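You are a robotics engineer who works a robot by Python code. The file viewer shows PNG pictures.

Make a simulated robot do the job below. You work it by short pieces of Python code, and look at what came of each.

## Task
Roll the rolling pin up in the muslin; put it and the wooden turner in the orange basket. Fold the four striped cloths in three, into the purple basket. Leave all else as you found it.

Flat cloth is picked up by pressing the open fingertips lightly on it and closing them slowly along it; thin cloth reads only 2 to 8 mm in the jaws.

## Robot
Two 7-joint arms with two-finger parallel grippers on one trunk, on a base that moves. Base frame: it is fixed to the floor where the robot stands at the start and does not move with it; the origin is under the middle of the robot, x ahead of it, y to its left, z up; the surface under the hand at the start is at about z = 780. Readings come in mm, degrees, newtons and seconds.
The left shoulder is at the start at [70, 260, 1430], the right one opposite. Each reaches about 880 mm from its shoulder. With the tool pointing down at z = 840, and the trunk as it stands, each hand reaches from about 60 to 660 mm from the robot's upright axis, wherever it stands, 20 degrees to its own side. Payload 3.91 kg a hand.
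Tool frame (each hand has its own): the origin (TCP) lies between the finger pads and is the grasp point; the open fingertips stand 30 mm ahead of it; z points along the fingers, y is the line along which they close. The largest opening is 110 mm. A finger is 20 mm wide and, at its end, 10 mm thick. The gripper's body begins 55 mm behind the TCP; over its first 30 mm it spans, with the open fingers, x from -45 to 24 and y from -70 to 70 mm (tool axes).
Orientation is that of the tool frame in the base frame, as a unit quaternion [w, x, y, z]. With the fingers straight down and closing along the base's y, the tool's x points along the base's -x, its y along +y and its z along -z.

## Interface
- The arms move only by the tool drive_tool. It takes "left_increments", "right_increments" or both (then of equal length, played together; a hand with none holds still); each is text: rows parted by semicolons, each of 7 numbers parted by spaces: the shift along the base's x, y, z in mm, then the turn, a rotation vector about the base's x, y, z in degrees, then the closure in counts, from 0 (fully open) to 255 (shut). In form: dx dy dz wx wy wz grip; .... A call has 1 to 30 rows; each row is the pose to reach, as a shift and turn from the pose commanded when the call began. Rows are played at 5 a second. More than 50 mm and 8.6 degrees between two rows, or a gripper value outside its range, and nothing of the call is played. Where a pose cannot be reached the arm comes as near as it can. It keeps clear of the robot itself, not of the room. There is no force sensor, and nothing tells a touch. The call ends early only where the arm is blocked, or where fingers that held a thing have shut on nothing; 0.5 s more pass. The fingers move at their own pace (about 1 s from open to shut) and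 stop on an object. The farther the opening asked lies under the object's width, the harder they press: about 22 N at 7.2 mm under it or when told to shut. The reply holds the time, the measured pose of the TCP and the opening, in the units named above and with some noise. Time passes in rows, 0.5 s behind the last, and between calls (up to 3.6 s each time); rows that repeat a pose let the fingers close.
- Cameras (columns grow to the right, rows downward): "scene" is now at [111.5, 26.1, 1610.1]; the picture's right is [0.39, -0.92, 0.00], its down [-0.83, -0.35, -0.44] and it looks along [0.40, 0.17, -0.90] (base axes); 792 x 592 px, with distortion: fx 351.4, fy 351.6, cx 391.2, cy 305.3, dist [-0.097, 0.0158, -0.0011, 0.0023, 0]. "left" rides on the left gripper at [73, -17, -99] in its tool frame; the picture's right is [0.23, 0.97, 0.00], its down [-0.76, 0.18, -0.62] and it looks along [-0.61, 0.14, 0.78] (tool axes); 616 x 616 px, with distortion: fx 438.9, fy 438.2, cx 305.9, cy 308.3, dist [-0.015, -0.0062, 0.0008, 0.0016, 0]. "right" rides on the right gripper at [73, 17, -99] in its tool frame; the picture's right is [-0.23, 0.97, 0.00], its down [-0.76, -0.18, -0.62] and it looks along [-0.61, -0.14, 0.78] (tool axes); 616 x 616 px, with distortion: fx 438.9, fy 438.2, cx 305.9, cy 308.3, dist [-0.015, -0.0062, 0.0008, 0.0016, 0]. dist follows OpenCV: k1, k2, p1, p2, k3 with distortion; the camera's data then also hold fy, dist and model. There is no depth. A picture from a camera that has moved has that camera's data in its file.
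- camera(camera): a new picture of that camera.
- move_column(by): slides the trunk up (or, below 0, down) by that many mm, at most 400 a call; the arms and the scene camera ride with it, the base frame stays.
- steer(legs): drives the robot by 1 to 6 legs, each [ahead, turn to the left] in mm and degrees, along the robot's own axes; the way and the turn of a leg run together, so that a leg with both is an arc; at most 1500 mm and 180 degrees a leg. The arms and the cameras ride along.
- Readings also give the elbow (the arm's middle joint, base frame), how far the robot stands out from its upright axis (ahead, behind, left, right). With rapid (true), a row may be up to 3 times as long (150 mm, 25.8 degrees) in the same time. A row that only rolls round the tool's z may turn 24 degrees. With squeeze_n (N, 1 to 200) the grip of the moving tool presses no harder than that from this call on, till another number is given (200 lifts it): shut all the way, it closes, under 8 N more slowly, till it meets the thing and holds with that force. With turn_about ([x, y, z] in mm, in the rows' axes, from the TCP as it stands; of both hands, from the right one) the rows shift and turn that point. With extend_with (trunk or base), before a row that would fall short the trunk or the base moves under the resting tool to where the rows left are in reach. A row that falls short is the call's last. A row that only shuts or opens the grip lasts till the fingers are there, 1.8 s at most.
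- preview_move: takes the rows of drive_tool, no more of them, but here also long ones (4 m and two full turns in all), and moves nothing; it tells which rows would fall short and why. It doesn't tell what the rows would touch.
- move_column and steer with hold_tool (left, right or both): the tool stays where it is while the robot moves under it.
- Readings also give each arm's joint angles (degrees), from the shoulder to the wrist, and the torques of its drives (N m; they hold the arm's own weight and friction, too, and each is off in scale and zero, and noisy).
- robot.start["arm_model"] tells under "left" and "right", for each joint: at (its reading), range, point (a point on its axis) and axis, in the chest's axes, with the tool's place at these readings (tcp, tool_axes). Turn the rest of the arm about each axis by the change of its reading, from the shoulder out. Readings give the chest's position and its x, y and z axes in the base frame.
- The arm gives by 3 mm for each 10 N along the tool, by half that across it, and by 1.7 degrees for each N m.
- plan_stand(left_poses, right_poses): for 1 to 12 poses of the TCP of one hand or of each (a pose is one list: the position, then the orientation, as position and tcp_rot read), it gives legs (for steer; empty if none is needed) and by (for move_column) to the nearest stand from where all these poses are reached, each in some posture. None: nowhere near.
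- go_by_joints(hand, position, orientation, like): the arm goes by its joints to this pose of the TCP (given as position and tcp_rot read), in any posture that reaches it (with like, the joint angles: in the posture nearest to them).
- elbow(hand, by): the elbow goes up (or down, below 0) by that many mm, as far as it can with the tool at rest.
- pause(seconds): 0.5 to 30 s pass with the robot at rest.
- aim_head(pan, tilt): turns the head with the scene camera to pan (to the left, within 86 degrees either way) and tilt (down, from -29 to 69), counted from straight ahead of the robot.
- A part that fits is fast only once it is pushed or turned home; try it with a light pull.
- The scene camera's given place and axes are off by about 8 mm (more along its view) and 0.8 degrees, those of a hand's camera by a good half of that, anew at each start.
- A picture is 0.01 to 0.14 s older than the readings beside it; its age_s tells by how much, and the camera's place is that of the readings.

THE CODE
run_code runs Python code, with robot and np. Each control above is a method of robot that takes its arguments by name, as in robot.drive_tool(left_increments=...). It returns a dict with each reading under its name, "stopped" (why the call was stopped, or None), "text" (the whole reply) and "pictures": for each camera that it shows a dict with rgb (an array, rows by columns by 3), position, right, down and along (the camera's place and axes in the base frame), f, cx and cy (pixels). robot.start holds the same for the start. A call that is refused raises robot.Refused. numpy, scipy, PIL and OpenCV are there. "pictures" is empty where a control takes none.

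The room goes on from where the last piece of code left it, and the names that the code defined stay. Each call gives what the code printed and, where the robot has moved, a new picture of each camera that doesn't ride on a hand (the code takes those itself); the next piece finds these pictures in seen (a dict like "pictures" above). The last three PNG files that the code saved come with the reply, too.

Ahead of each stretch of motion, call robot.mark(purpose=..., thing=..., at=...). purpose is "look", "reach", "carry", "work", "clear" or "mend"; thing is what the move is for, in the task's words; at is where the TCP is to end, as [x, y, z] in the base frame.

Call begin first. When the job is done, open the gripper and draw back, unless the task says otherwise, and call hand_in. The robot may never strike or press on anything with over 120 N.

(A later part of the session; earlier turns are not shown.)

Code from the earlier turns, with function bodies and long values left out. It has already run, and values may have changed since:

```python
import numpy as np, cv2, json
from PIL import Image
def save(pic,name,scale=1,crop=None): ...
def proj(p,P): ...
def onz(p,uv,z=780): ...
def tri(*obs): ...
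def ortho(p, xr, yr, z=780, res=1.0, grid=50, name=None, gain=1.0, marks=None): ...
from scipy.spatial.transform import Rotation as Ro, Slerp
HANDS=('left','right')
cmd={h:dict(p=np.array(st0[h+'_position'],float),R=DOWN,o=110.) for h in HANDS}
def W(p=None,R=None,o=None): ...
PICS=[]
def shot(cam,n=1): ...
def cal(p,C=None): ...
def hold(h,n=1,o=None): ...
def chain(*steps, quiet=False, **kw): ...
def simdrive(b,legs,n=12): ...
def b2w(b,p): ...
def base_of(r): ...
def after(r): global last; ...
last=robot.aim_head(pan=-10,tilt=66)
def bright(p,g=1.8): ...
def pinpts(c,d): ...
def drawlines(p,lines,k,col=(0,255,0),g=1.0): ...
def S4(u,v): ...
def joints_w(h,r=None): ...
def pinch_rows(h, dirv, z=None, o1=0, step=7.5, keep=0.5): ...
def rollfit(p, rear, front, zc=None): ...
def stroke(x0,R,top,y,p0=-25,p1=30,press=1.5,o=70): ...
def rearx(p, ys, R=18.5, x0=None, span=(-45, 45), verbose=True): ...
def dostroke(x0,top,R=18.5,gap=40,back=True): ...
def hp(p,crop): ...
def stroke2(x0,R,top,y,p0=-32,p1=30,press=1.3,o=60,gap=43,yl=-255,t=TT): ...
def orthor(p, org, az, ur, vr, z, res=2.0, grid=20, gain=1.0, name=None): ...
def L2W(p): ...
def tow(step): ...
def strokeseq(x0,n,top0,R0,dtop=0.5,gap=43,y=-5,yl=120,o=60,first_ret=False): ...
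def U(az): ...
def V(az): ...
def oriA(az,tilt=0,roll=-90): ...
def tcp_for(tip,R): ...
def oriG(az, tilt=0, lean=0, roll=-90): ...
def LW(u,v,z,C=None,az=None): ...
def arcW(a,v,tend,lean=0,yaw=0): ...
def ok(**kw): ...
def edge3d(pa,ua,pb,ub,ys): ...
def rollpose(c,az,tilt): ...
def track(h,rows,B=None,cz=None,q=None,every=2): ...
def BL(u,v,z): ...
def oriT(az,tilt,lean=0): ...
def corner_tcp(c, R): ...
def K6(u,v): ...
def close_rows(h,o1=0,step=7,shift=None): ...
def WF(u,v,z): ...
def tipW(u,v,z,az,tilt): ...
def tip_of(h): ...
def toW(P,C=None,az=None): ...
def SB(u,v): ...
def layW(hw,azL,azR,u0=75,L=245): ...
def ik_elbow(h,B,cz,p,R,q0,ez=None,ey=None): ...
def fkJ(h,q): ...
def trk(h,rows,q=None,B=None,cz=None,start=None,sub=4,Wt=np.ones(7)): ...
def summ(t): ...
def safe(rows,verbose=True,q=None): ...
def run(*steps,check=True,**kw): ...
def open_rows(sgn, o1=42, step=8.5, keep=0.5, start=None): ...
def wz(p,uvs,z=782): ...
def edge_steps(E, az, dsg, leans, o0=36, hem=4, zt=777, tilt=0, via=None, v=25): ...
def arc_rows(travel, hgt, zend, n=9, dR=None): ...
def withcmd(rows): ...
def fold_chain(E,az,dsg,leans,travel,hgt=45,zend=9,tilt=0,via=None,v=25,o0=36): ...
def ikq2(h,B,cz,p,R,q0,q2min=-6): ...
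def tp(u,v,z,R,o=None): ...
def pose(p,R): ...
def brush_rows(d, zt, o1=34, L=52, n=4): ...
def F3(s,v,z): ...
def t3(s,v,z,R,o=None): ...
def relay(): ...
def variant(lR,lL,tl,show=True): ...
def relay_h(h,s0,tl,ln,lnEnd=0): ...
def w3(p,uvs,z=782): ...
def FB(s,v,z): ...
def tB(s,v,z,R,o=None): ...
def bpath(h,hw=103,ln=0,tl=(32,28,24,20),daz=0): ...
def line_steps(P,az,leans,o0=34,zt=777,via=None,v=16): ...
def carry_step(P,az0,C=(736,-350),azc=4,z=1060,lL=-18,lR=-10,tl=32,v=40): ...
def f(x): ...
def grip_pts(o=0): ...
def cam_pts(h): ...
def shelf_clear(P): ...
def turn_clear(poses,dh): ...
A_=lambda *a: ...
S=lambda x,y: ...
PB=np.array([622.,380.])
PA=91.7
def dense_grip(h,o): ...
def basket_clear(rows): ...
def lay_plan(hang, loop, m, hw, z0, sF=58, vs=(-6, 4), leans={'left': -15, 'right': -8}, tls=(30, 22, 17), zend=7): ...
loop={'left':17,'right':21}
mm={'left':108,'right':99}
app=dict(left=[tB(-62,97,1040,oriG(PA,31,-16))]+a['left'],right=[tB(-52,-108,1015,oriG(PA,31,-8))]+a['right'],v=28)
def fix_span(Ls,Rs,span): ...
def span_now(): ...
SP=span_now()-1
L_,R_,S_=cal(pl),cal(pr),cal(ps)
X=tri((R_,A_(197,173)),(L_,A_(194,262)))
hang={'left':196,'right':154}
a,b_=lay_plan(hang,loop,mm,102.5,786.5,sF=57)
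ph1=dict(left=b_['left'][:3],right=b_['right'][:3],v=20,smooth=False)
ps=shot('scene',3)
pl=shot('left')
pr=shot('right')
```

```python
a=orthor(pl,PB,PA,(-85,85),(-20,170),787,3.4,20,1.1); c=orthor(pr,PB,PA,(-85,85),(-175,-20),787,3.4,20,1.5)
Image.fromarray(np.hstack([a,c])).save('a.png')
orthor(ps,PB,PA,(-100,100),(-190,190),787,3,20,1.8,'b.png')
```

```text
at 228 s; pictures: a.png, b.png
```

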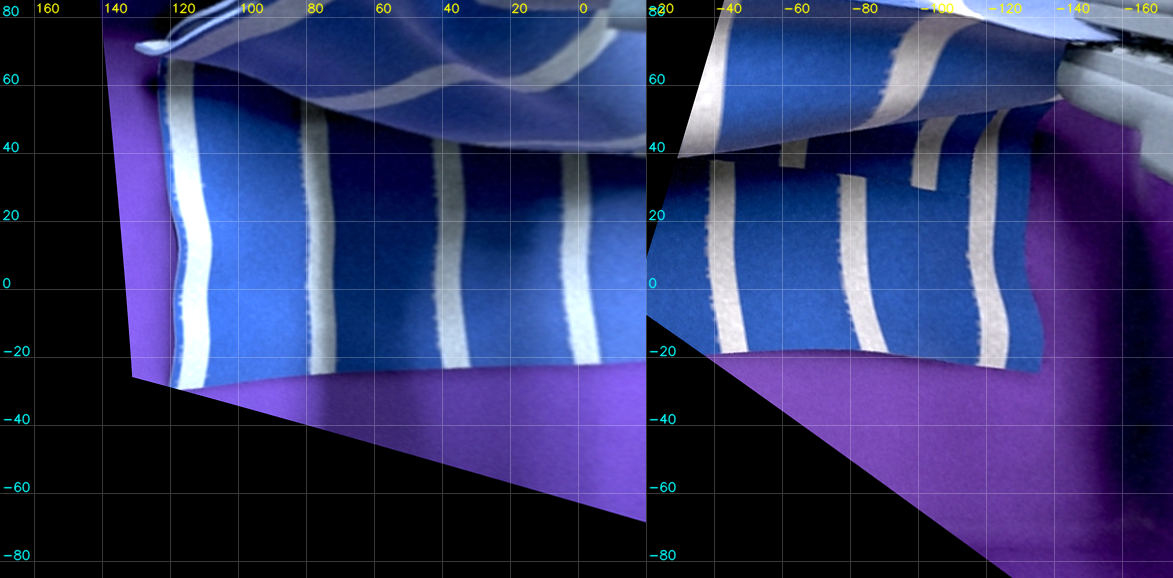

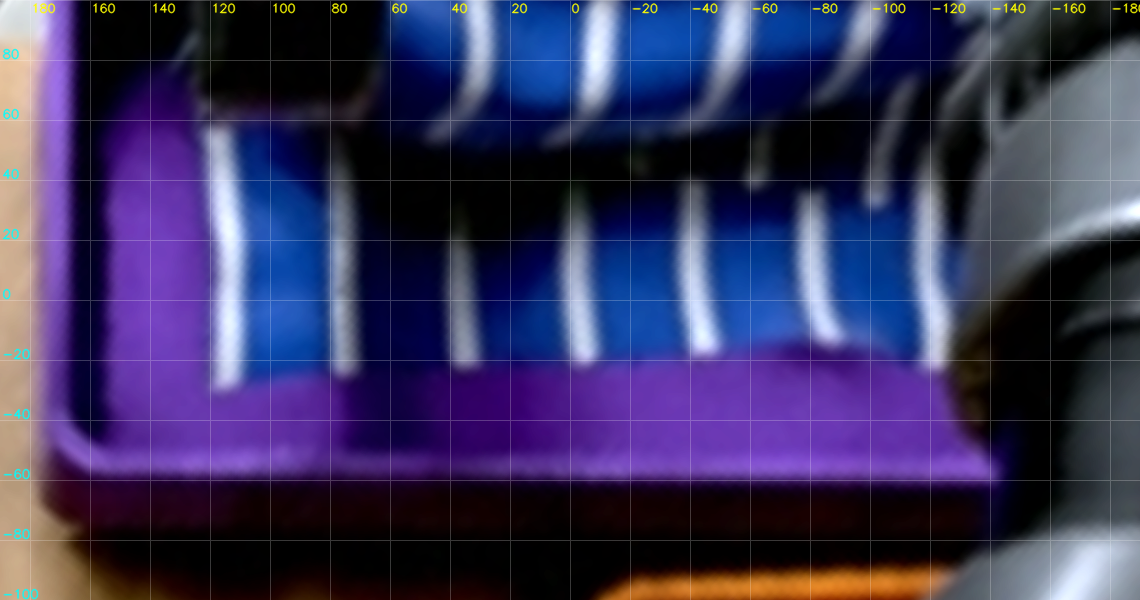

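```python
for w in b_['left'][3:]: w['p']=w['p']+U(PA)*2
for w in b_['right'][3:]: w['p']=w['p']-U(PA)*3
ph2=dict(left=b_['left'][3:],right=b_['right'][3:],v=18,smooth=False)
robot.mark(purpose='work',thing='blue striped cloth, second fold',at=b_['left'][-1]['p'].tolist())
rw=chain(ph2,dry=True); print(basket_clear(rw)); run(ph2)
ps=shot('scene',3); pl=shot('left'); pr=shot('right'); orthor(ps,PB,PA,(-100,100),(-190,190),790,3,20,1.8,'b.png')
Image.fromarray(np.hstack([bright(pl,1.2),bright(pr,1.3)])).save('c.png')
```

```text
8 rows: every row is in reach
{'left': np.float64(12.5), 'right': np.float64(20.0)}
8 rows: every row is in reach
left err 0 elbow ymin 317 xmax 272 z 1231..1292 j6min -31 qend [61, -4, -125, 62, -34, -30, 91] elend [272, 317, 1231] wall 878 shelf 426
right err 0 elbow ymin 19 xmax 593 z 1105..1136 j6min -60 qend [25, -8, -4, 51, 13, -58, 58] elend [590, 19, 1105] wall 613 shelf 223
left t 229.8 [509.3 334.7 824.4] err [ 0.4 -0.5  0.2] [ 0.2 -0.  -0. ] open 2.0 elbow [272.0, 318.0, 1230.0] q [60.7, -3.9, -125.1, 62.0, -34.1, -30.4, 90.7]
right t 229.8 [717.3 348.8 825.2] err [-0.1 -0.3  0.3] [0.  0.1 0.1] open 2.3 elbow [588.0, 18.0, 1104.0] q [25.2, -8.0, -3.4, 51.7, 13.1, -57.9, 56.9]
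at 230 s; pictures: scene, b.png, c.png
```

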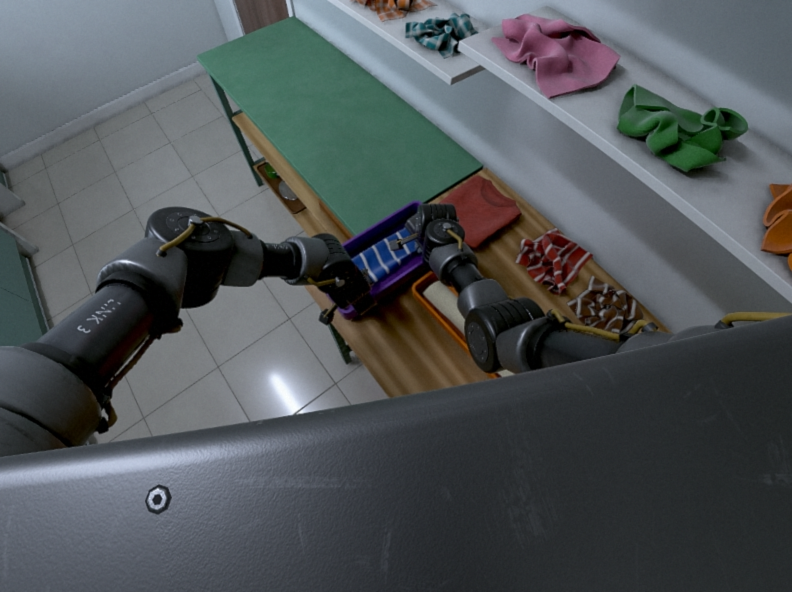

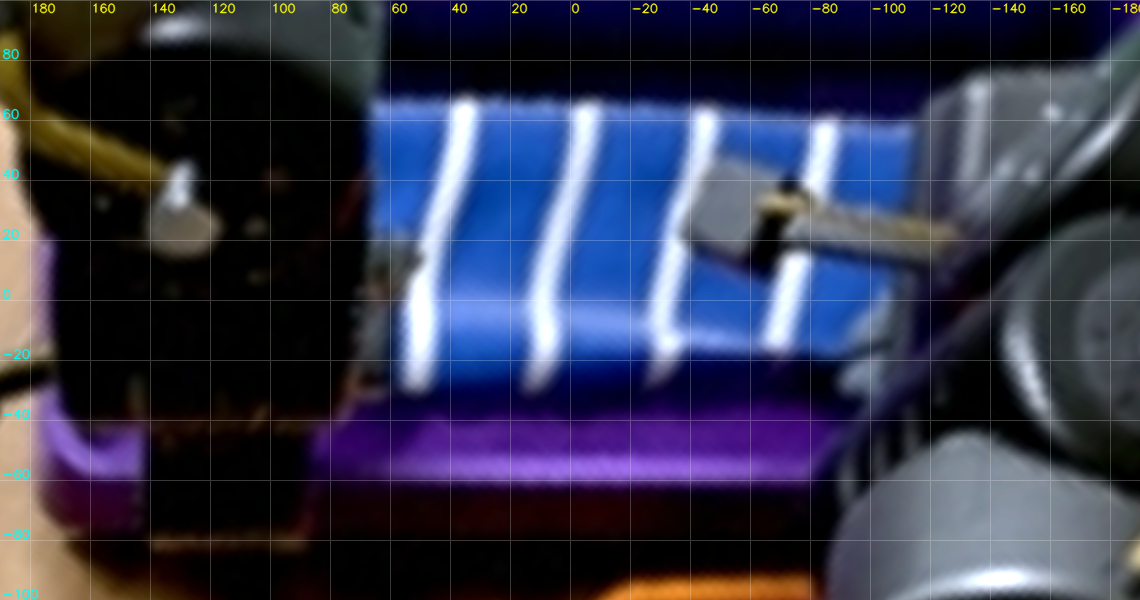

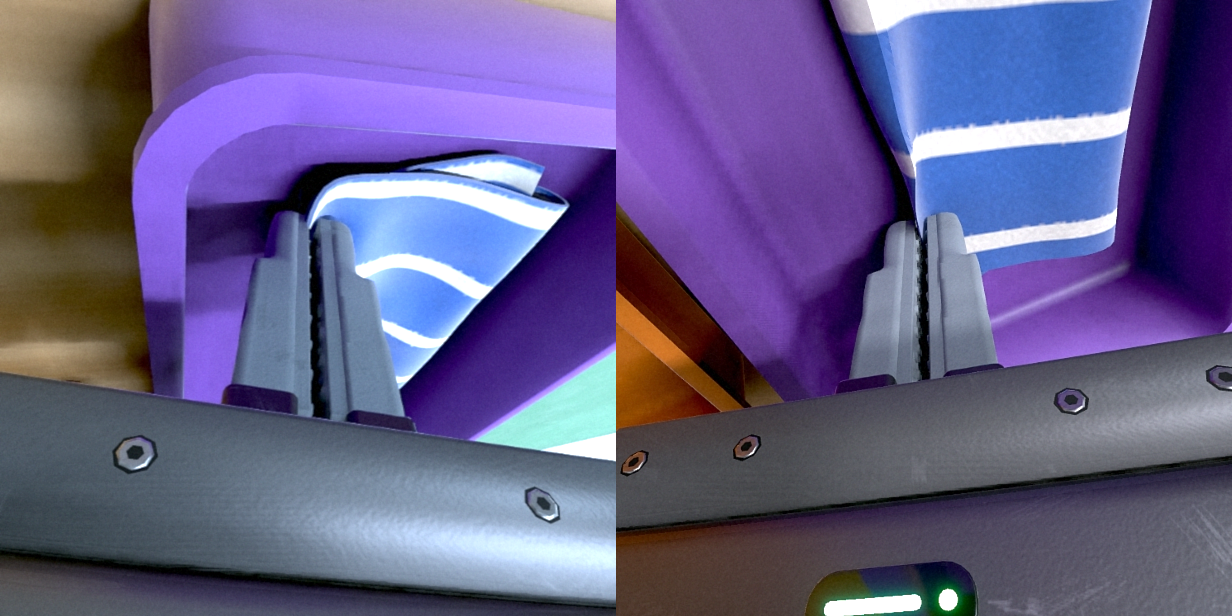

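```python
def release_rows(seq=((2,1,9),(5,9,15),(9,24,18),(12,48,26),(14,75,34))):
    return {h:[dict(p=cmd[h]['p']-U(PA)*ds+[0,0,dz],R=cmd[h]['R'],o=o) for ds,dz,o in seq] for h in HANDS}
rr=release_rows(); print(basket_clear(rr))
rr={h:[rr[h][0]]+rr[h] for h in HANDS}
robot.mark(purpose='clear',thing='blue striped cloth',at=rr['left'][-1]['p'].tolist())
run(('rows',rr))
ps=shot('scene',3); pl=shot('left'); pr=shot('right'); orthor(ps,PB,PA,(-100,100),(-190,190),790,3,20,1.8,'b.png')
Image.fromarray(np.hstack([bright(pl,1.2),bright(pr,1.3)])).save('c.png')
a=orthor(pl,PB,PA,(-85,85),(-20,170),790,3.4,20,1.0); c=orthor(pr,PB,PA,(-85,85),(-175,-20),790,3.4,20,1.2)
Image.fromarray(np.hstack([a,c])).save('a.png')
```

```text
{'left': np.float64(4.6), 'right': np.float64(12.2)}
6 rows: every row is in reach
left err 0 elbow ymin 318 xmax 271 z 1231..1275 j6min -36 qend [68, -1, -119, 79, -46, -36, 101] elend [266, 350, 1275] wall 864 shelf 416
right err 0 elbow ymin -10 xmax 588 z 1089..1103 j6min -75 qend [21, -6, -9, 73, 19, -75, 55] elend [587, -10, 1089] wall 584 shelf 213
left t 231.6 [509.3 321.  899.7] err [-0.  -0.2  0.5] [ 0.2 -0.1 -0. ] open 33.8 elbow [267.0, 350.0, 1276.0] q [68.4, -0.8, -119.5, 79.0, -46.4, -36.4, 101.1]
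right t 231.6 [718.1 333.9 900.2] err [ 0.3 -1.2  0.3] [0.  0.1 0.1] open 33.7 elbow [587.0, -11.0, 1088.0] q [20.5, -5.8, -8.7, 73.3, 19.0, -75.1, 54.3]
at 232 s; pictures: scene, b.png, c.png, a.png
```

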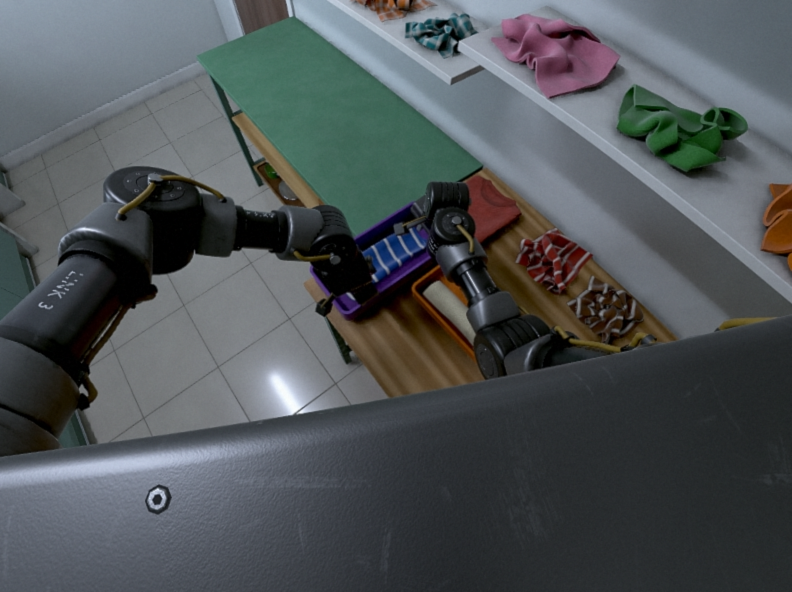

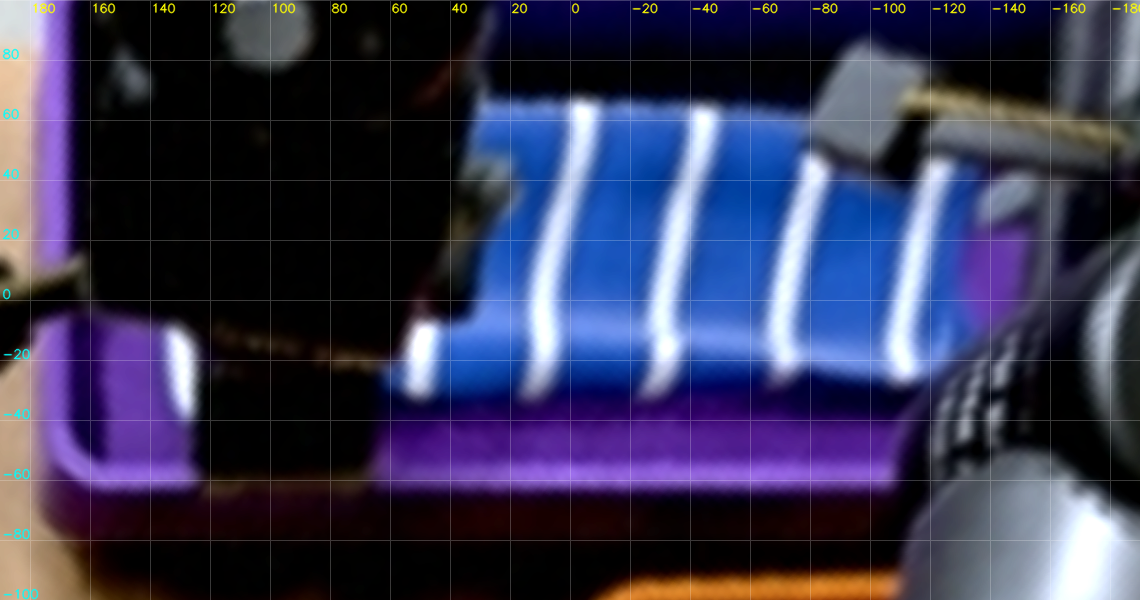

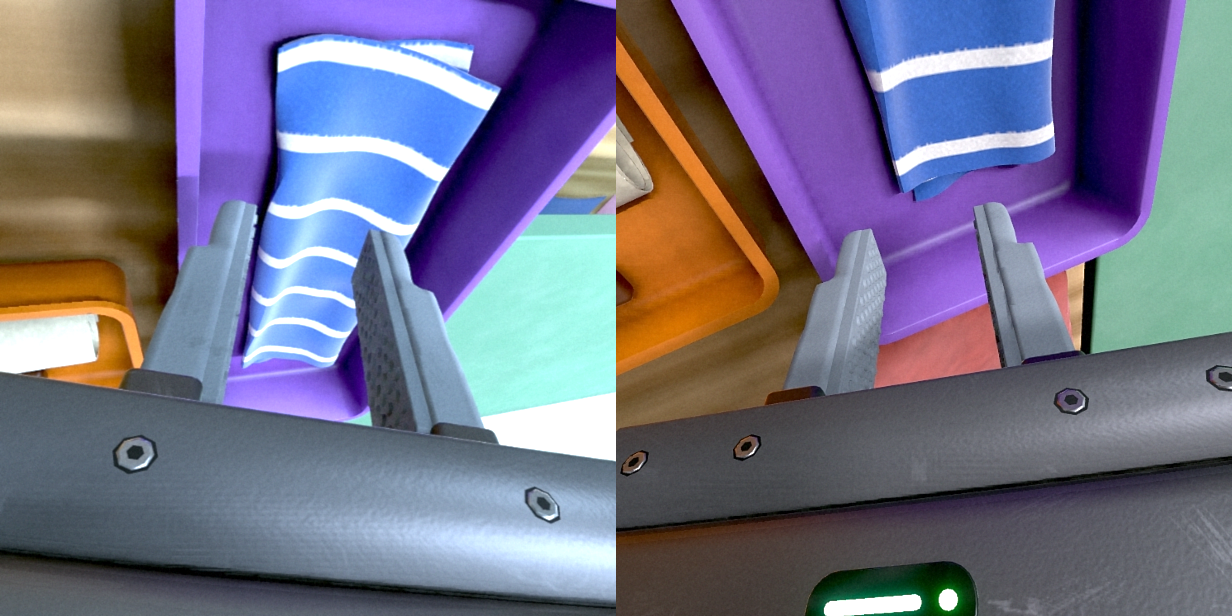

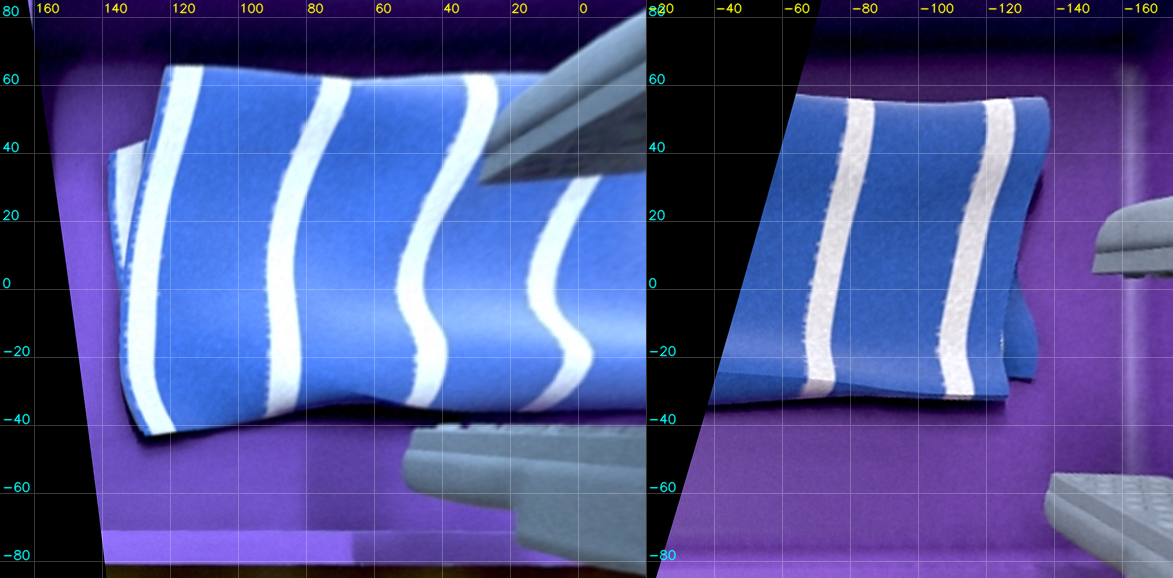

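```python
sc=[p for p in PICS if p['cam']=='scene']
cands=[p for p in sc if abs(p['position'][0]-386)<3 and p['position'][2]<1510]
ims=[ortho(cal(p),(860,1120),(-180,230),790,2.2,50,None,g) for p,g in ((sc[-1],1.7),(PICS[2],1.2))]
Image.fromarray(np.vstack(ims)).save('a.png')
# hand pictures that show the red heap
for i,p in enumerate(PICS):
    if p['cam']!='scene':
        uv=proj(cal(p),[[960,110,790]])[0]
        if 40<uv[0]<580 and 20<uv[1]<370: print(i,p['cam'],p['position'].round(),uv.round())
```

```text
89 left [815. 162. 961.] [538. 277.]
at 232 s; pictures: a.png
```

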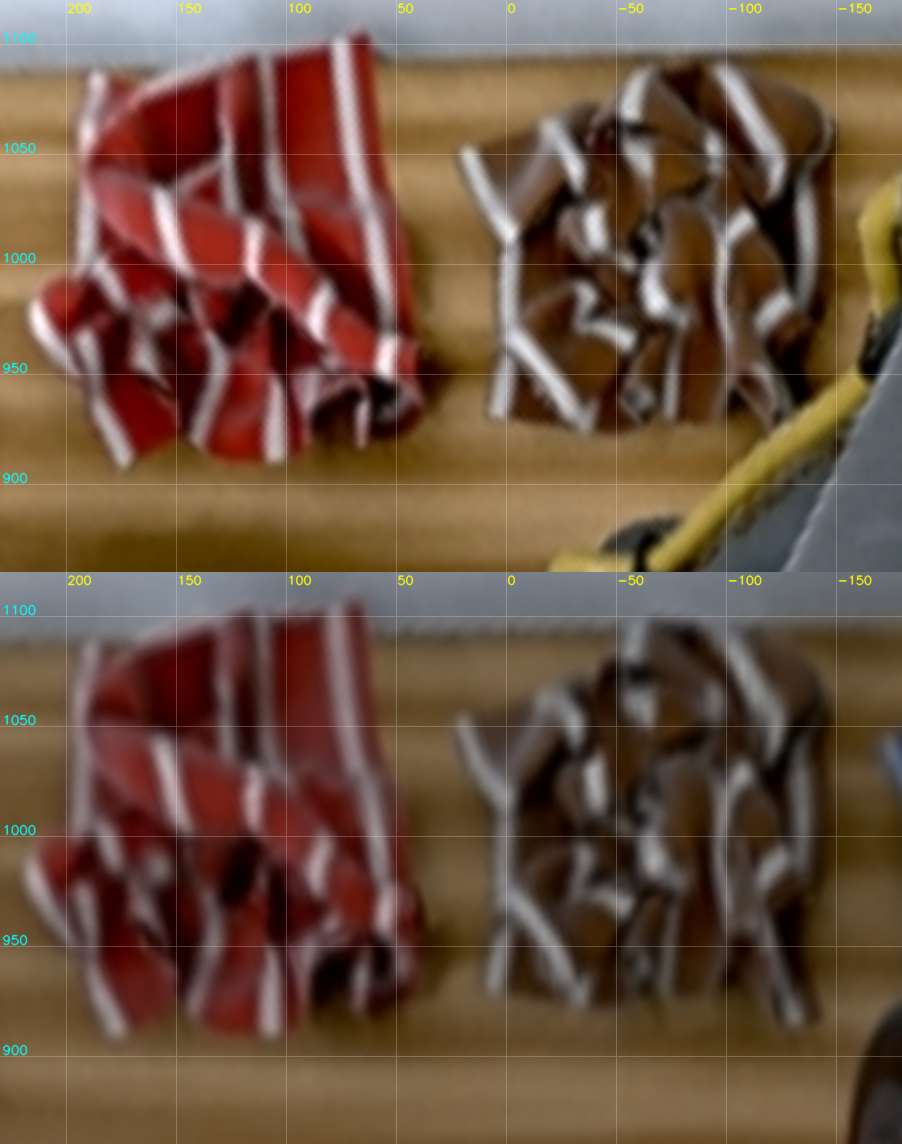

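```python
OB=np.array([705.,68.]); OA=3.5
def orange_clear(rows):
    out={}
    for h,rs in rows.items():
        m=1e9
        for w in rs:
            P=toW(w['p']+w['R'].apply(dense_grip(h,w['o'] or 0)),OB,OA)
            d=np.hypot(np.hypot(np.maximum(np.abs(P[:,0])-77,0),np.maximum(np.abs(P[:,1])-220,0)),np.maximum(P[:,2]-822,0))
            d2=np.hypot(np.hypot(np.maximum(np.abs(P[:,0]+40)-32,0),np.maximum(np.abs(P[:,1])-200,0)),np.maximum(P[:,2]-848,0))
            m=min(m,d.min(),d2.min())
        out[h]=round(float(m),1)
    return out
b,cz=base_of(last)
for Hd in (15,20,25):
  for czz in (1430,1340):
    for tl in (20,26):
        s=''
        for h,c,az,q0 in (('left',(922,168,778),Hd-18,[40,0,-20,50,0,-60,20]),('right',(935,55,785),Hd+14,[40,0,-10,50,0,-60,-10])):
            R=oriT(az,tl); p=corner_tcp(c,R); q,e,el=ikq2(h,(b[0],b[1],Hd),czz,p,R,q0,-14); s+=' | %s e%d %s el %s clr %s'%(h,e,q.tolist(),el.tolist(),orange_clear({h:[dict(p=p,R=R,o=40)]})[h])
        print(Hd,czz,tl,s)
```

```text
15 1430 20  | left e26 [46, -9, -5, 10, 0, -36, -8] el [588, 159, 1194] clr 44.6 | right e42 [45, -14, -39, 16, -11, -38, 35] el [661, -180, 1191] clr 52.9
15 1430 26  | left e15 [45, -9, -3, 10, 0, -29, -11] el [582, 160, 1187] clr 29.6 | right e31 [44, -14, -44, 15, -9, -32, 39] el [656, -179, 1186] clr 38.3
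15 1340 20  | left e0 [40, -4, -15, 40, -14, -59, 11] el [559, 178, 1073] clr 44.6 | right e0 [49, -14, -35, 23, -17, -51, 38] el [679, -177, 1122] clr 52.9
15 1340 26  | left e0 [36, -3, -17, 48, -15, -56, 13] el [534, 184, 1051] clr 29.6 | right e0 [39, -14, -28, 39, 1, -54, 17] el [639, -191, 1074] clr 38.3
20 1430 20  | left e43 [46, -13, -12, 10, 0, -36, 0] el [569, 155, 1199] clr 46.1 | right e22 [46, -14, -18, 11, -1, -37, 10] el [676, -153, 1197] clr 53.9
20 1430 26  | left e32 [45, -13, -13, 10, 0, -29, 0] el [563, 155, 1192] clr 31.1 | right e11 [44, -14, -20, 10, 0, -30, 11] el [670, -155, 1190] clr 39.5
20 1340 20  | left e0 [48, -12, -18, 23, -8, -51, 10] el [573, 165, 1115] clr 46.1 | right e0 [37, -14, -14, 43, 8, -62, -2] el [643, -169, 1068] clr 53.9
20 1340 26  | left e0 [41, -8, -21, 37, -9, -51, 13] el [540, 172, 1077] clr 31.1 | right e0 [32, -13, -16, 50, 9, -59, -3] el [623, -182, 1046] clr 39.5
25 1430 20  | left e62 [46, -14, -32, 14, -9, -36, 23] el [542, 162, 1196] clr 46.6 | right e4 [46, -10, -10, 11, 0, -37, 0] el [693, -143, 1192] clr 55.5
25 1430 26  | left e51 [45, -14, -35, 13, -7, -30, 25] el [539, 159, 1191] clr 31.7 | right e0 [37, -10, -8, 27, 2, -38, -4] el [659, -165, 1149] clr 41.5
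25 1340 20  | left e19 [52, -14, -32, 18, -16, -46, 30] el [562, 171, 1135] clr 46.6 | right e0 [32, -9, -11, 54, 4, -67, -5] el [641, -176, 1042] clr 55.5
25 1340 26  | left e4 [51, -14, -36, 17, -14, -40, 32] el [559, 168, 1130] clr 31.7 | right e0 [28, -8, -11, 59, 4, -63, -5] el [623, -189, 1025] clr 41.5
at 232 s; pictures: none, as the robot has not moved
```

```python
def rot_about_base(w,dh,dz=0,b=None):
    b=b or base_of(last)[0]; c=np.array([b[0],b[1],0]); Rz=Ro.from_euler('z',dh,degrees=True)
    return W(Rz.apply(w['p']-c)+c+[0,0,dz],Rz*w['R'],w['o'])
def tT(c,az,tl,o=None): R=oriT(az,tl); return W(corner_tcp(c,R),R,o)
def turn_clear(poses,dh,joints=None):
    b,_=base_of(last); c=np.array([b[0],b[1],0]); m=1e9
    for h,w in poses.items():
        P=w['p']+w['R'].apply(np.vstack([grip_pts(),cam_pts(h),[(x,y,z) for x in (-60,60) for y in (-60,60) for z in (-170,-270)]]))
        for a in np.linspace(0,dh,40): m=min(m,shelf_clear(Ro.from_euler('z',a,degrees=True).apply(P-c)+c).min())
    return round(m)
HD=18; dh=HD-base_of(last)[0][2]
hovR={'left':tT((858,172,838),2,25,40),'right':tT((868,10,842),30,25,40)}
pre={h:rot_about_base(hovR[h],-dh,95) for h in HANDS}
print({h:pre[h]['p'].round() for h in HANDS},turn_clear(pre,dh),orange_clear({h:[hovR[h]] for h in HANDS}))
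mv=dict(left=[pre['left']],right=[pre['right']],v=40,wv=8.3)
rw=chain(mv,dry=True); safe(rw); print(basket_clear(rw))
```

```text
{'left': array([468., 487., 964.]), 'right': array([593., 382., 968.])} 50 {'left': 73.7, 'right': 69.4}
11 rows: every row is in reach
left err 0 elbow ymin 353 xmax 262 z 1277..1302 j6min -36 qend [71, 16, -103, 73, -46, -27, 123] elend [174, 399, 1302] wall 871 shelf 419
right err 0 elbow ymin -18 xmax 602 z 1086..1094 j6min -81 qend [23, -3, -29, 83, -8, -81, 25] elend [601, -2, 1094] wall 576 shelf 216
{'left': np.float64(30.5), 'right': np.float64(32.7)}
at 232 s; pictures: scene
```

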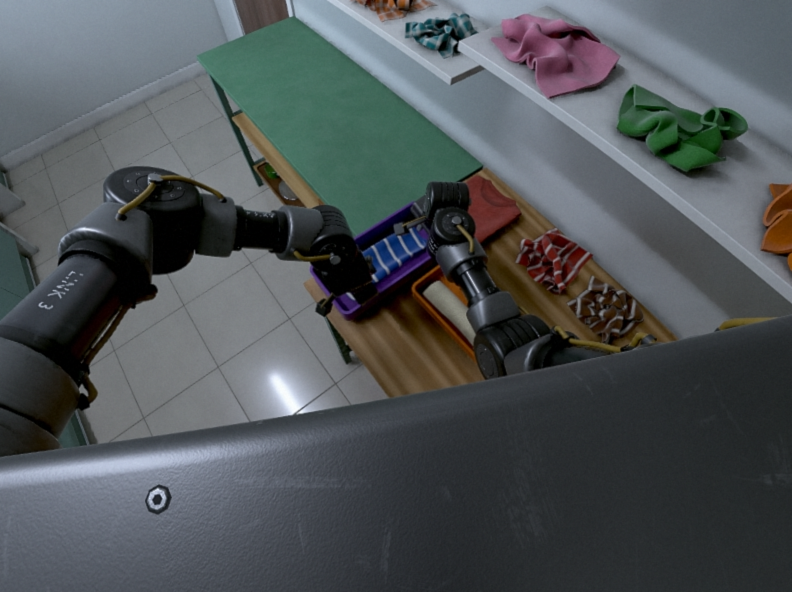

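```python
robot.mark(purpose='reach',thing='red striped cloth',at=hovR['left']['p'].tolist())
run(mv)
after(robot.elbow(hand='left',by=-200))
psb=shot('scene',3)
after(robot.steer(legs=[[0,dh]]))
print(orange_clear({h:[dict(p=cmd[h]['p']-[0,0,95],R=cmd[h]['R'],o=40)] for h in HANDS}),[tip_of(h).round() for h in HANDS])
assert min(tip_of(h)[2] for h in HANDS)>925
after(robot.move_column(by=-95))
ps=shot('scene',3); pl=shot('left',2); pr=shot('right',2)
orthor(psb,PB,PA,(-100,100),(-190,190),790,3,20,1.8,'a.png'); save(bright(pl,1.2),'b.png',1.5); save(bright(pr,1.3),'c.png',1.5)
```

```text
11 rows: every row is in reach
left err 0 elbow ymin 353 xmax 262 z 1277..1302 j6min -36 qend [71, 16, -103, 73, -46, -27, 123] elend [174, 399, 1302] wall 871 shelf 419
right err 0 elbow ymin -18 xmax 602 z 1086..1094 j6min -81 qend [23, -3, -29, 83, -8, -81, 25] elend [601, -2, 1094] wall 576 shelf 216
left t 234.4 [468.3 487.4 964.7] err [ 0.5 -0.1  0.3] [-0.   0.1 -0.2] open 39.8 elbow [174.0, 399.0, 1301.0] q [71.0, 15.6, -102.7, 72.5, -46.4, -27.3, 123.2]
right t 234.4 [593.6 381.3 968.5] err [ 0.4 -0.4  0.1] [ 0.2  0.1 -0. ] open 39.6 elbow [599.0, -3.0, 1093.0] q [23.1, -3.1, -28.4, 83.0, -7.0, -80.6, 24.4]
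None base [ 290.5 -123.    64.2] 1428.9 [290.5, -122.2, 64.1] out [660.0, 280.0, 320.0, 320.0]
left t 237.1 [467.7 487.3 963.6] err [0. 0. 0.] [0. 0. 0.] open 39.8 elbow [192.0, 220.0, 1105.0] q [26.6, -1.9, -15.6, 76.2, -23.3, -76.4, 23.7]
right t 237.1 [593.5 381.7 968. ] err [0. 0. 0.] [0. 0. 0.] open 39.6 elbow [600.0, -3.0, 1093.0] q [23.1, -3.0, -28.5, 83.0, -7.0, -80.7, 24.4]
None base [ 290.7 -123.    17.8] 1429.0 [291.7, -123.5, 17.8] out [660.0, 280.0, 320.0, 320.0]
left t 239.8 [854.9 170.  964.2] err [0. 0. 0.] [0. 0. 0.] open 39.8 elbow [471.0, 186.0, 1105.0] q [26.6, -1.8, -15.8, 76.3, -23.2, -76.4, 23.8]
right t 239.8 [864.5   5.6 968.8] err [0. 0. 0.] [0. 0. 0.] open 39.6 elbow [591.0, -264.0, 1093.0] q [23.0, -3.0, -28.4, 83.3, -7.0, -80.8, 24.4]
{'left': 73.7, 'right': 69.3} [array([858., 170., 933.]), array([868.,   8., 937.])]
None base [ 290.5 -123.8   17.8] 1334.3 [291.7, -123.5, 17.8] out [660.0, 280.0, 320.0, 320.0]
left t 241.6 [855.  169.9 869.8] err [0. 0. 0.] [0. 0. 0.] open 39.8 elbow [471.0, 185.0, 1010.0] q [26.6, -1.9, -15.6, 76.3, -22.8, -76.4, 23.2]
right t 241.6 [864.2   5.2 874.3] err [0. 0. 0.] [0. 0. 0.] open 39.6 elbow [590.0, -264.0, 998.0] q [23.0, -3.1, -28.5, 83.3, -6.5, -80.8, 23.9]
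at 242 s; pictures: scene, a.png, b.png, c.png
```

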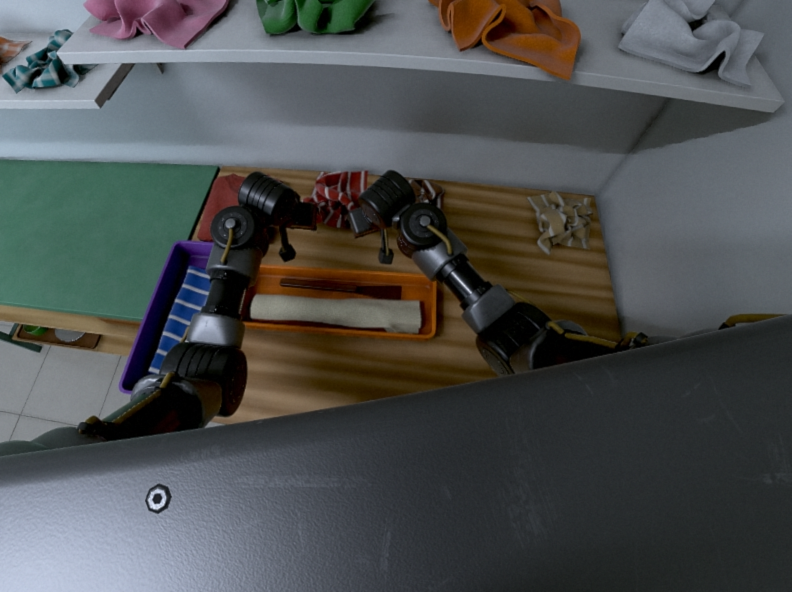

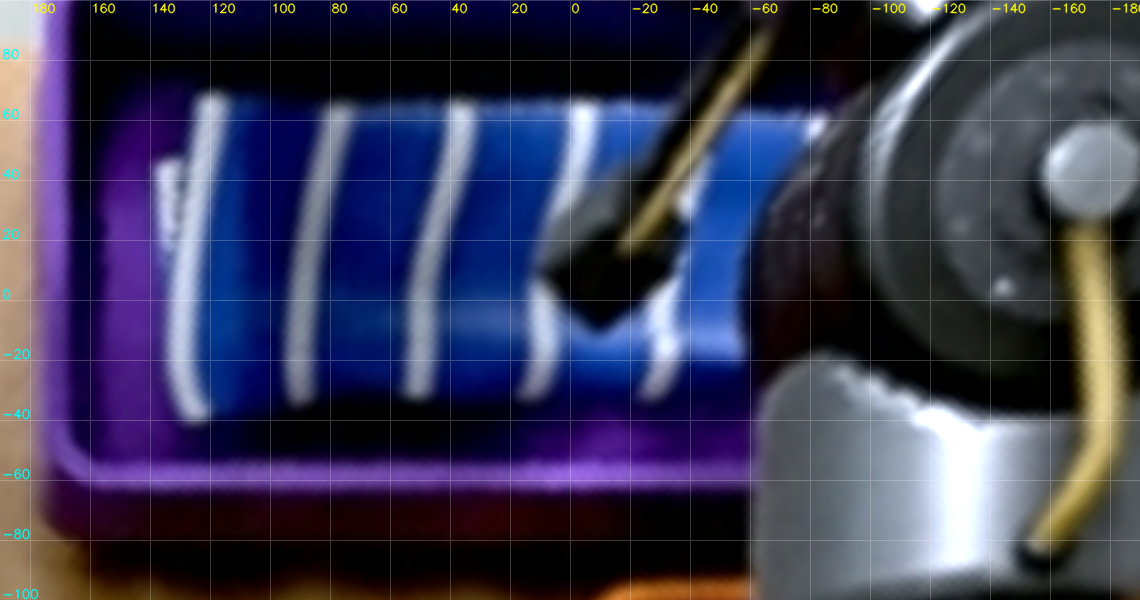

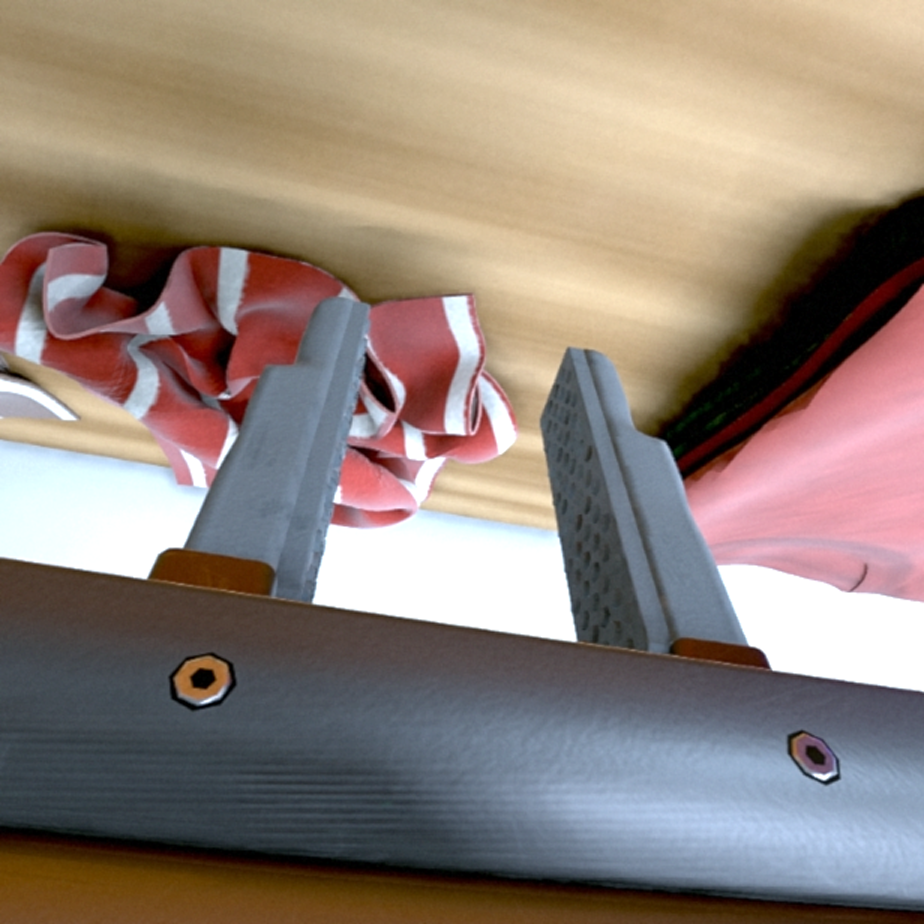

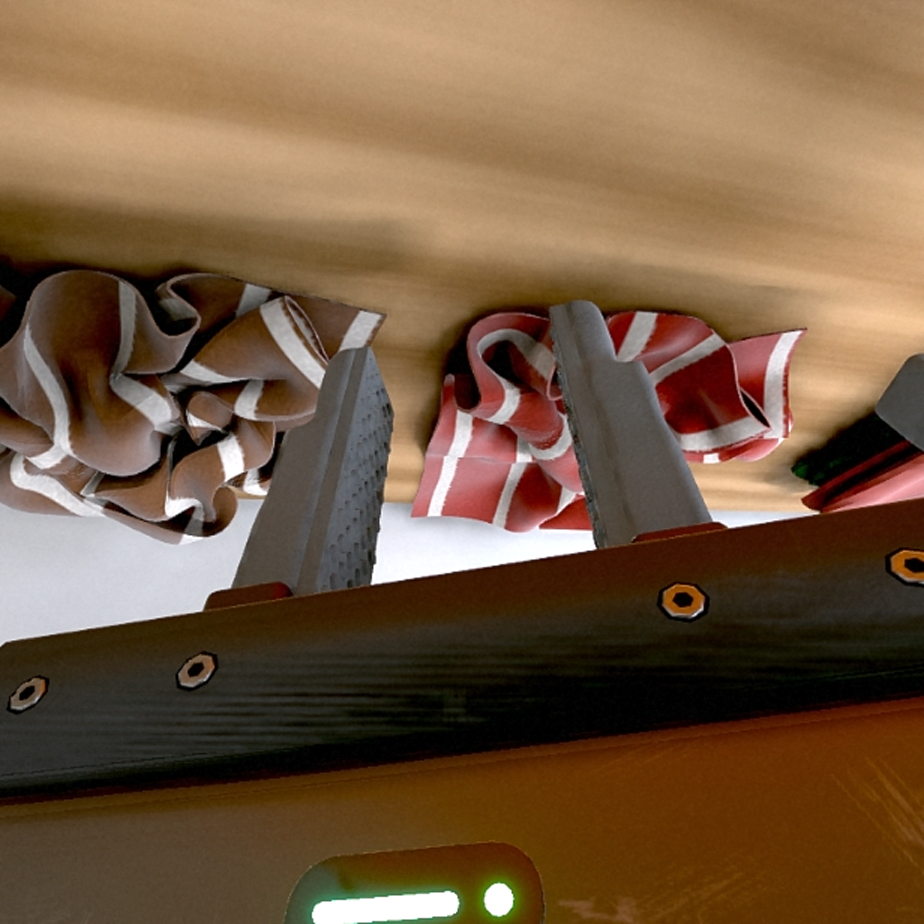

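```python
def up(p,crop,k,g=1.3,name=None):
    im=bright(p,g)[crop[1]:crop[3],crop[0]:crop[2]]; im=cv2.resize(np.ascontiguousarray(im),None,fx=k,fy=k,interpolation=cv2.INTER_CUBIC)[::-1,::-1].copy()
    for x in range(int(np.ceil(crop[0]/20))*20,crop[2],20): cv2.putText(im,str(x),(int((crop[2]-x-0.5)*k)-12,12),cv2.FONT_HERSHEY_SIMPLEX,0.42,(0,255,255),1,cv2.LINE_AA); cv2.line(im,(int((crop[2]-x-0.5)*k),14),(int((crop[2]-x-0.5)*k),24),(0,255,255),1)
    for y in range(int(np.ceil(crop[1]/20))*20,crop[3],20): cv2.putText(im,str(y),(2,int((crop[3]-y-0.5)*k)+4),cv2.FONT_HERSHEY_SIMPLEX,0.42,(0,255,255),1,cv2.LINE_AA); cv2.line(im,(30,int((crop[3]-y-0.5)*k)),(40,int((crop[3]-y-0.5)*k)),(0,255,255),1)
    if name: Image.fromarray(im).save(name)
    return im
pl=shot('left',4); pr=shot('right',4)
up(pl,(0,130,360,360),3.5,1.25,'a.png'); up(pr,(260,180,550,370),4.3,1.6,'b.png'); save(bright(ps,1.6),'c.png',8,(290,160,400,245))
```

```text
at 242 s; pictures: a.png, b.png, c.png
```

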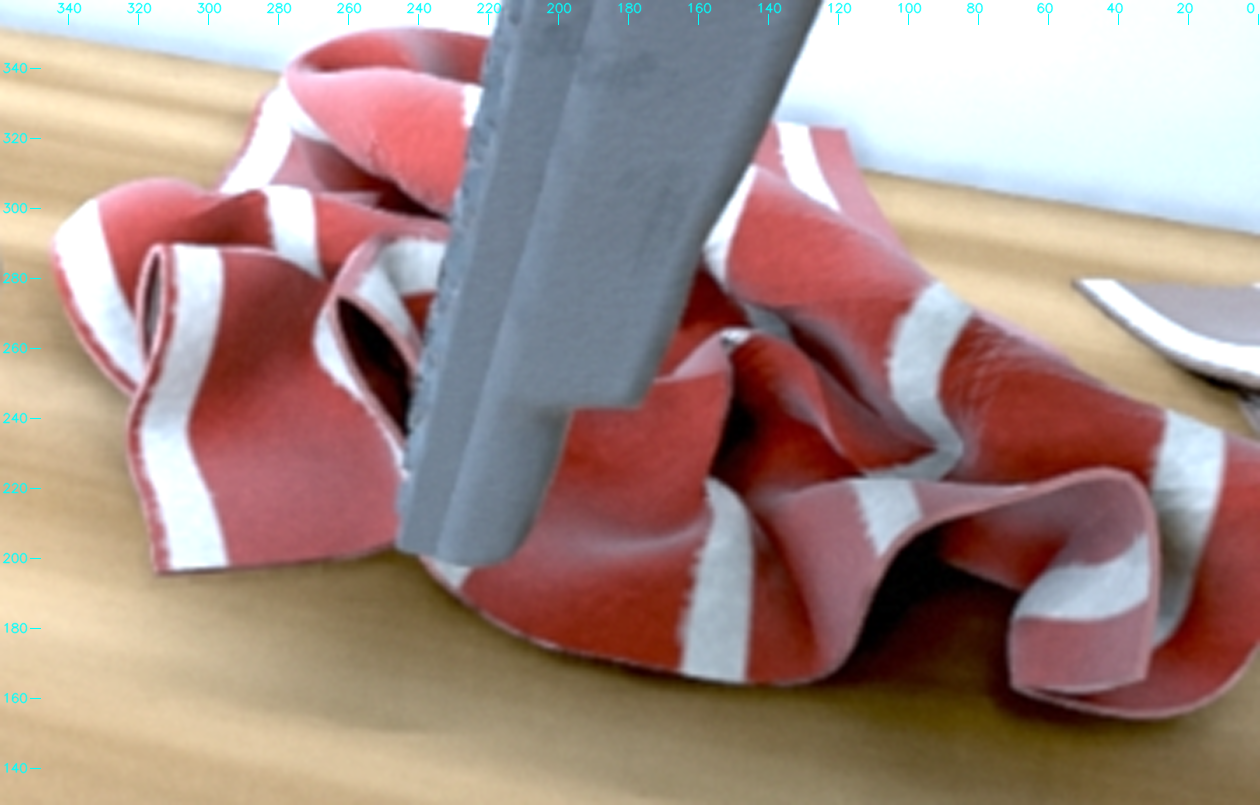

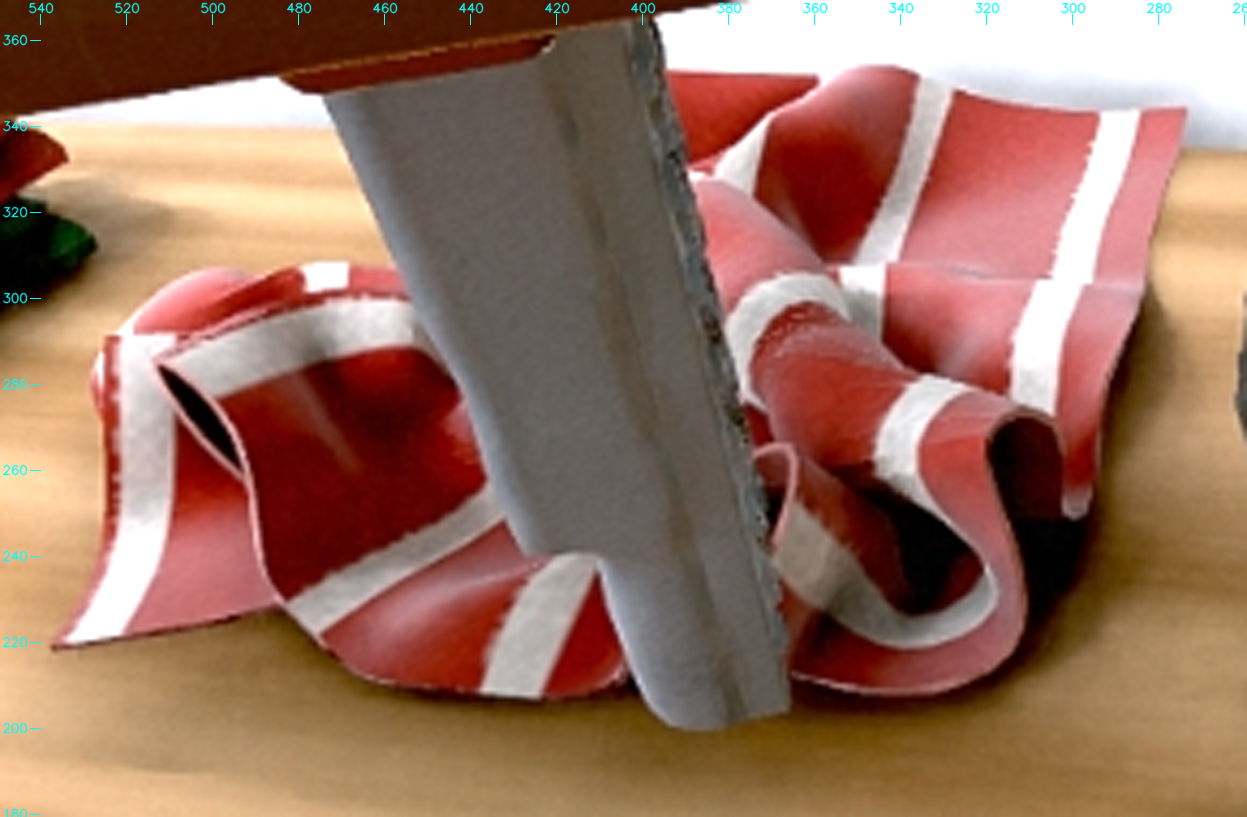

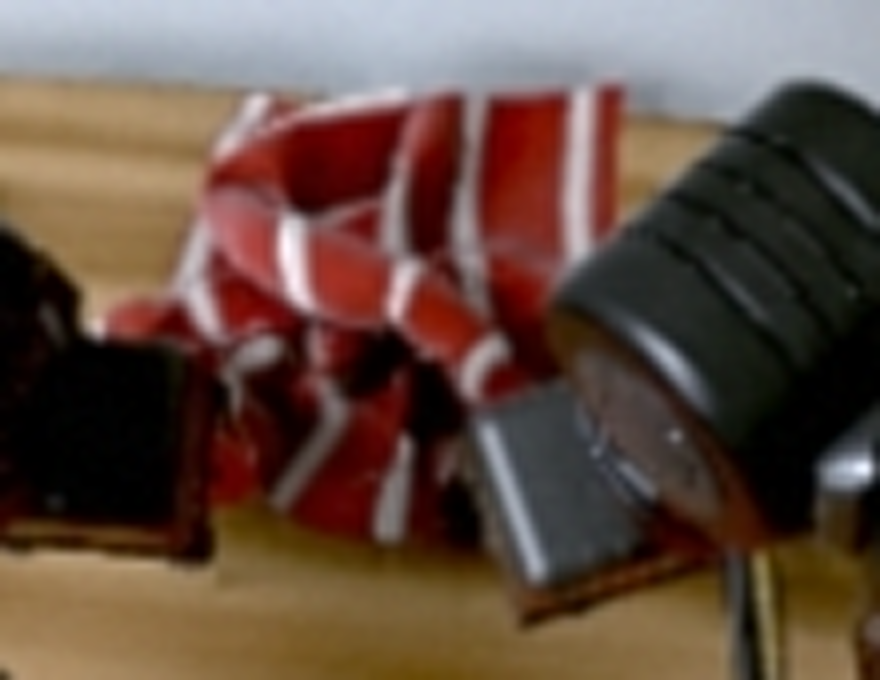

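```python
L_,R_,S_=cal(pl),cal(pr),cal(ps)
print('NL',tri((L_,A_(315,196)),(R_,A_(537,219))))
print('A in',tri((L_,A_(294,197)),(R_,A_(521,221))))
print('ridge1 top left',tri((L_,A_(314,289)),(R_,A_(524,291))))
print('loop apex B',tri((L_,A_(264,277)),(R_,A_(513,285))))
print('C',tri((L_,A_(232,195)),(R_,A_(479,226))))
print('D',tri((L_,A_(155,165)),(R_,A_(430,207))))
print('arch top',tri((L_,A_(40,225)),(R_,A_(367,265))))
print('F at edge',tri((L_,A_(31,198)),(R_,A_(368,244))))
for uv in ((32,166),(70,163),(122,167),(246,203),(30,155)): print(uv,onz(L_,A_(*uv),781).round(),onz(L_,A_(*uv),786).round())
print('right side loop',onz(R_,A_(335,208),781).round(),onz(R_,A_(313,220),783).round())
print('far right',tri((L_,A_(118,322)),(R_,A_(274,344))))
a=ortho(L_,(880,990),(20,210),782,5,10,None,1.2); Image.fromarray(a).save('a.png')
```

```text
NL (array([915.5, 180. , 779.7]), [0.1, 0.1])
A in (array([919. , 170.4, 780.1]), [0.2, 0.2])
ridge1 top left (array([952.3, 191.4, 809.1]), [0.0, 0.0])
loop apex B (array([934.7, 163.3, 817.6]), [0.5, 0.5])
C (array([923.8, 141.4, 783.9]), [0.3, 0.3])
D (array([918.8, 104.9, 780.2]), [0.2, 0.2])
arch top (array([930.4,  64.3, 816.4]), [0.5, 0.5])
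F at edge (array([920.6,  61.3, 810.3]), [0.5, 0.5])
(32, 166) [[938.  46. 781.]] [[932.  50. 786.]]
(70, 163) [[930.  65. 781.]] [[924.  68. 786.]]
(122, 167) [[925.  90. 781.]] [[919.  92. 786.]]
(246, 203) [[930. 148. 781.]] [[924. 149. 786.]]
(30, 155) [[930.  47. 781.]] [[924.  51. 786.]]
right side loop [[929.  51. 781.]] [[939.  41. 783.]]
far right (array([1111.5,   62.5,  784.6]), [0.1, 0.1])
at 242 s; pictures: a.png
```

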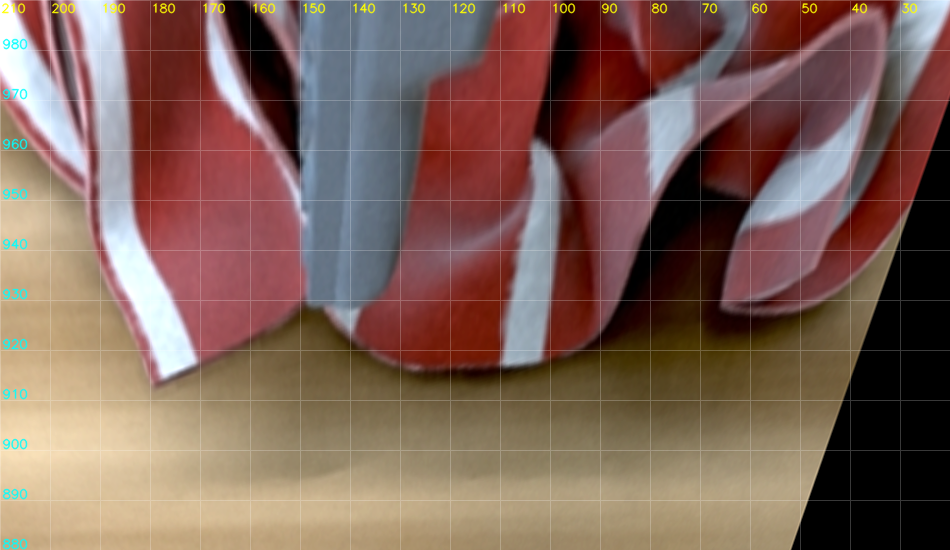

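```python
RR=oriT(22,25)
def tc(c,R,o=None): return W(tcp_for(c,R),R,o)
g=np.array([925,62.5,789.])
appR=dict(right=[tc(g-U(22)*30+[0,0,22],RR,27),tc(g,RR,27)],left=[tT((862,196,835),2,25,40)]*2,v=20,segrows=[3,2.5])
cl=('rows',{'right':[dict(p=tcp_for(g,RR),R=RR,o=o) for o in (16,6,0)]})
rw=chain(appR,cl,('wait',1),dry=True); print(orange_clear(rw))
robot.mark(purpose='reach',thing='red striped cloth, right corner',at=tcp_for(g,RR).tolist())
run(appR)
pl=shot('left',2); pr=shot('right',2); up(pl,(0,100,400,360),3,1.25,'a.png'); up(pr,(180,100,520,370),3,1.6,'b.png')
```

```text
11 rows: every row is in reach
{'left': 74.2, 'right': 33.9}
7 rows: every row is in reach
left err 0 elbow ymin 187 xmax 473 z 1010..1013 j6min -76 qend [27, -1, -12, 74, -24, -75, 22] elend [473, 194, 1013] wall 761 shelf 186
right err 0 elbow ymin -260 xmax 637 z 1001..1048 j6min -80 qend [36, -10, -34, 49, 1, -63, 31] elend [637, -201, 1048] wall 334 shelf 178
left t 243.4 [858.4 195.8 865.9] err [ 0.  -0.1 -0.5] [0.1 0.  0.1] open 39.8 elbow [473.0, 194.0, 1013.0] q [27.4, -1.0, -12.7, 74.2, -24.0, -75.1, 21.8]
right t 243.4 [913.9  58.3 816. ] err [ 0.7  0.5 -0.2] [-0.1  0.  -0.1] open 26.7 elbow [637.0, -200.0, 1049.0] q [35.7, -9.8, -34.2, 49.3, 1.1, -62.7, 30.5]
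at 243 s; pictures: scene, a.png, b.png
```

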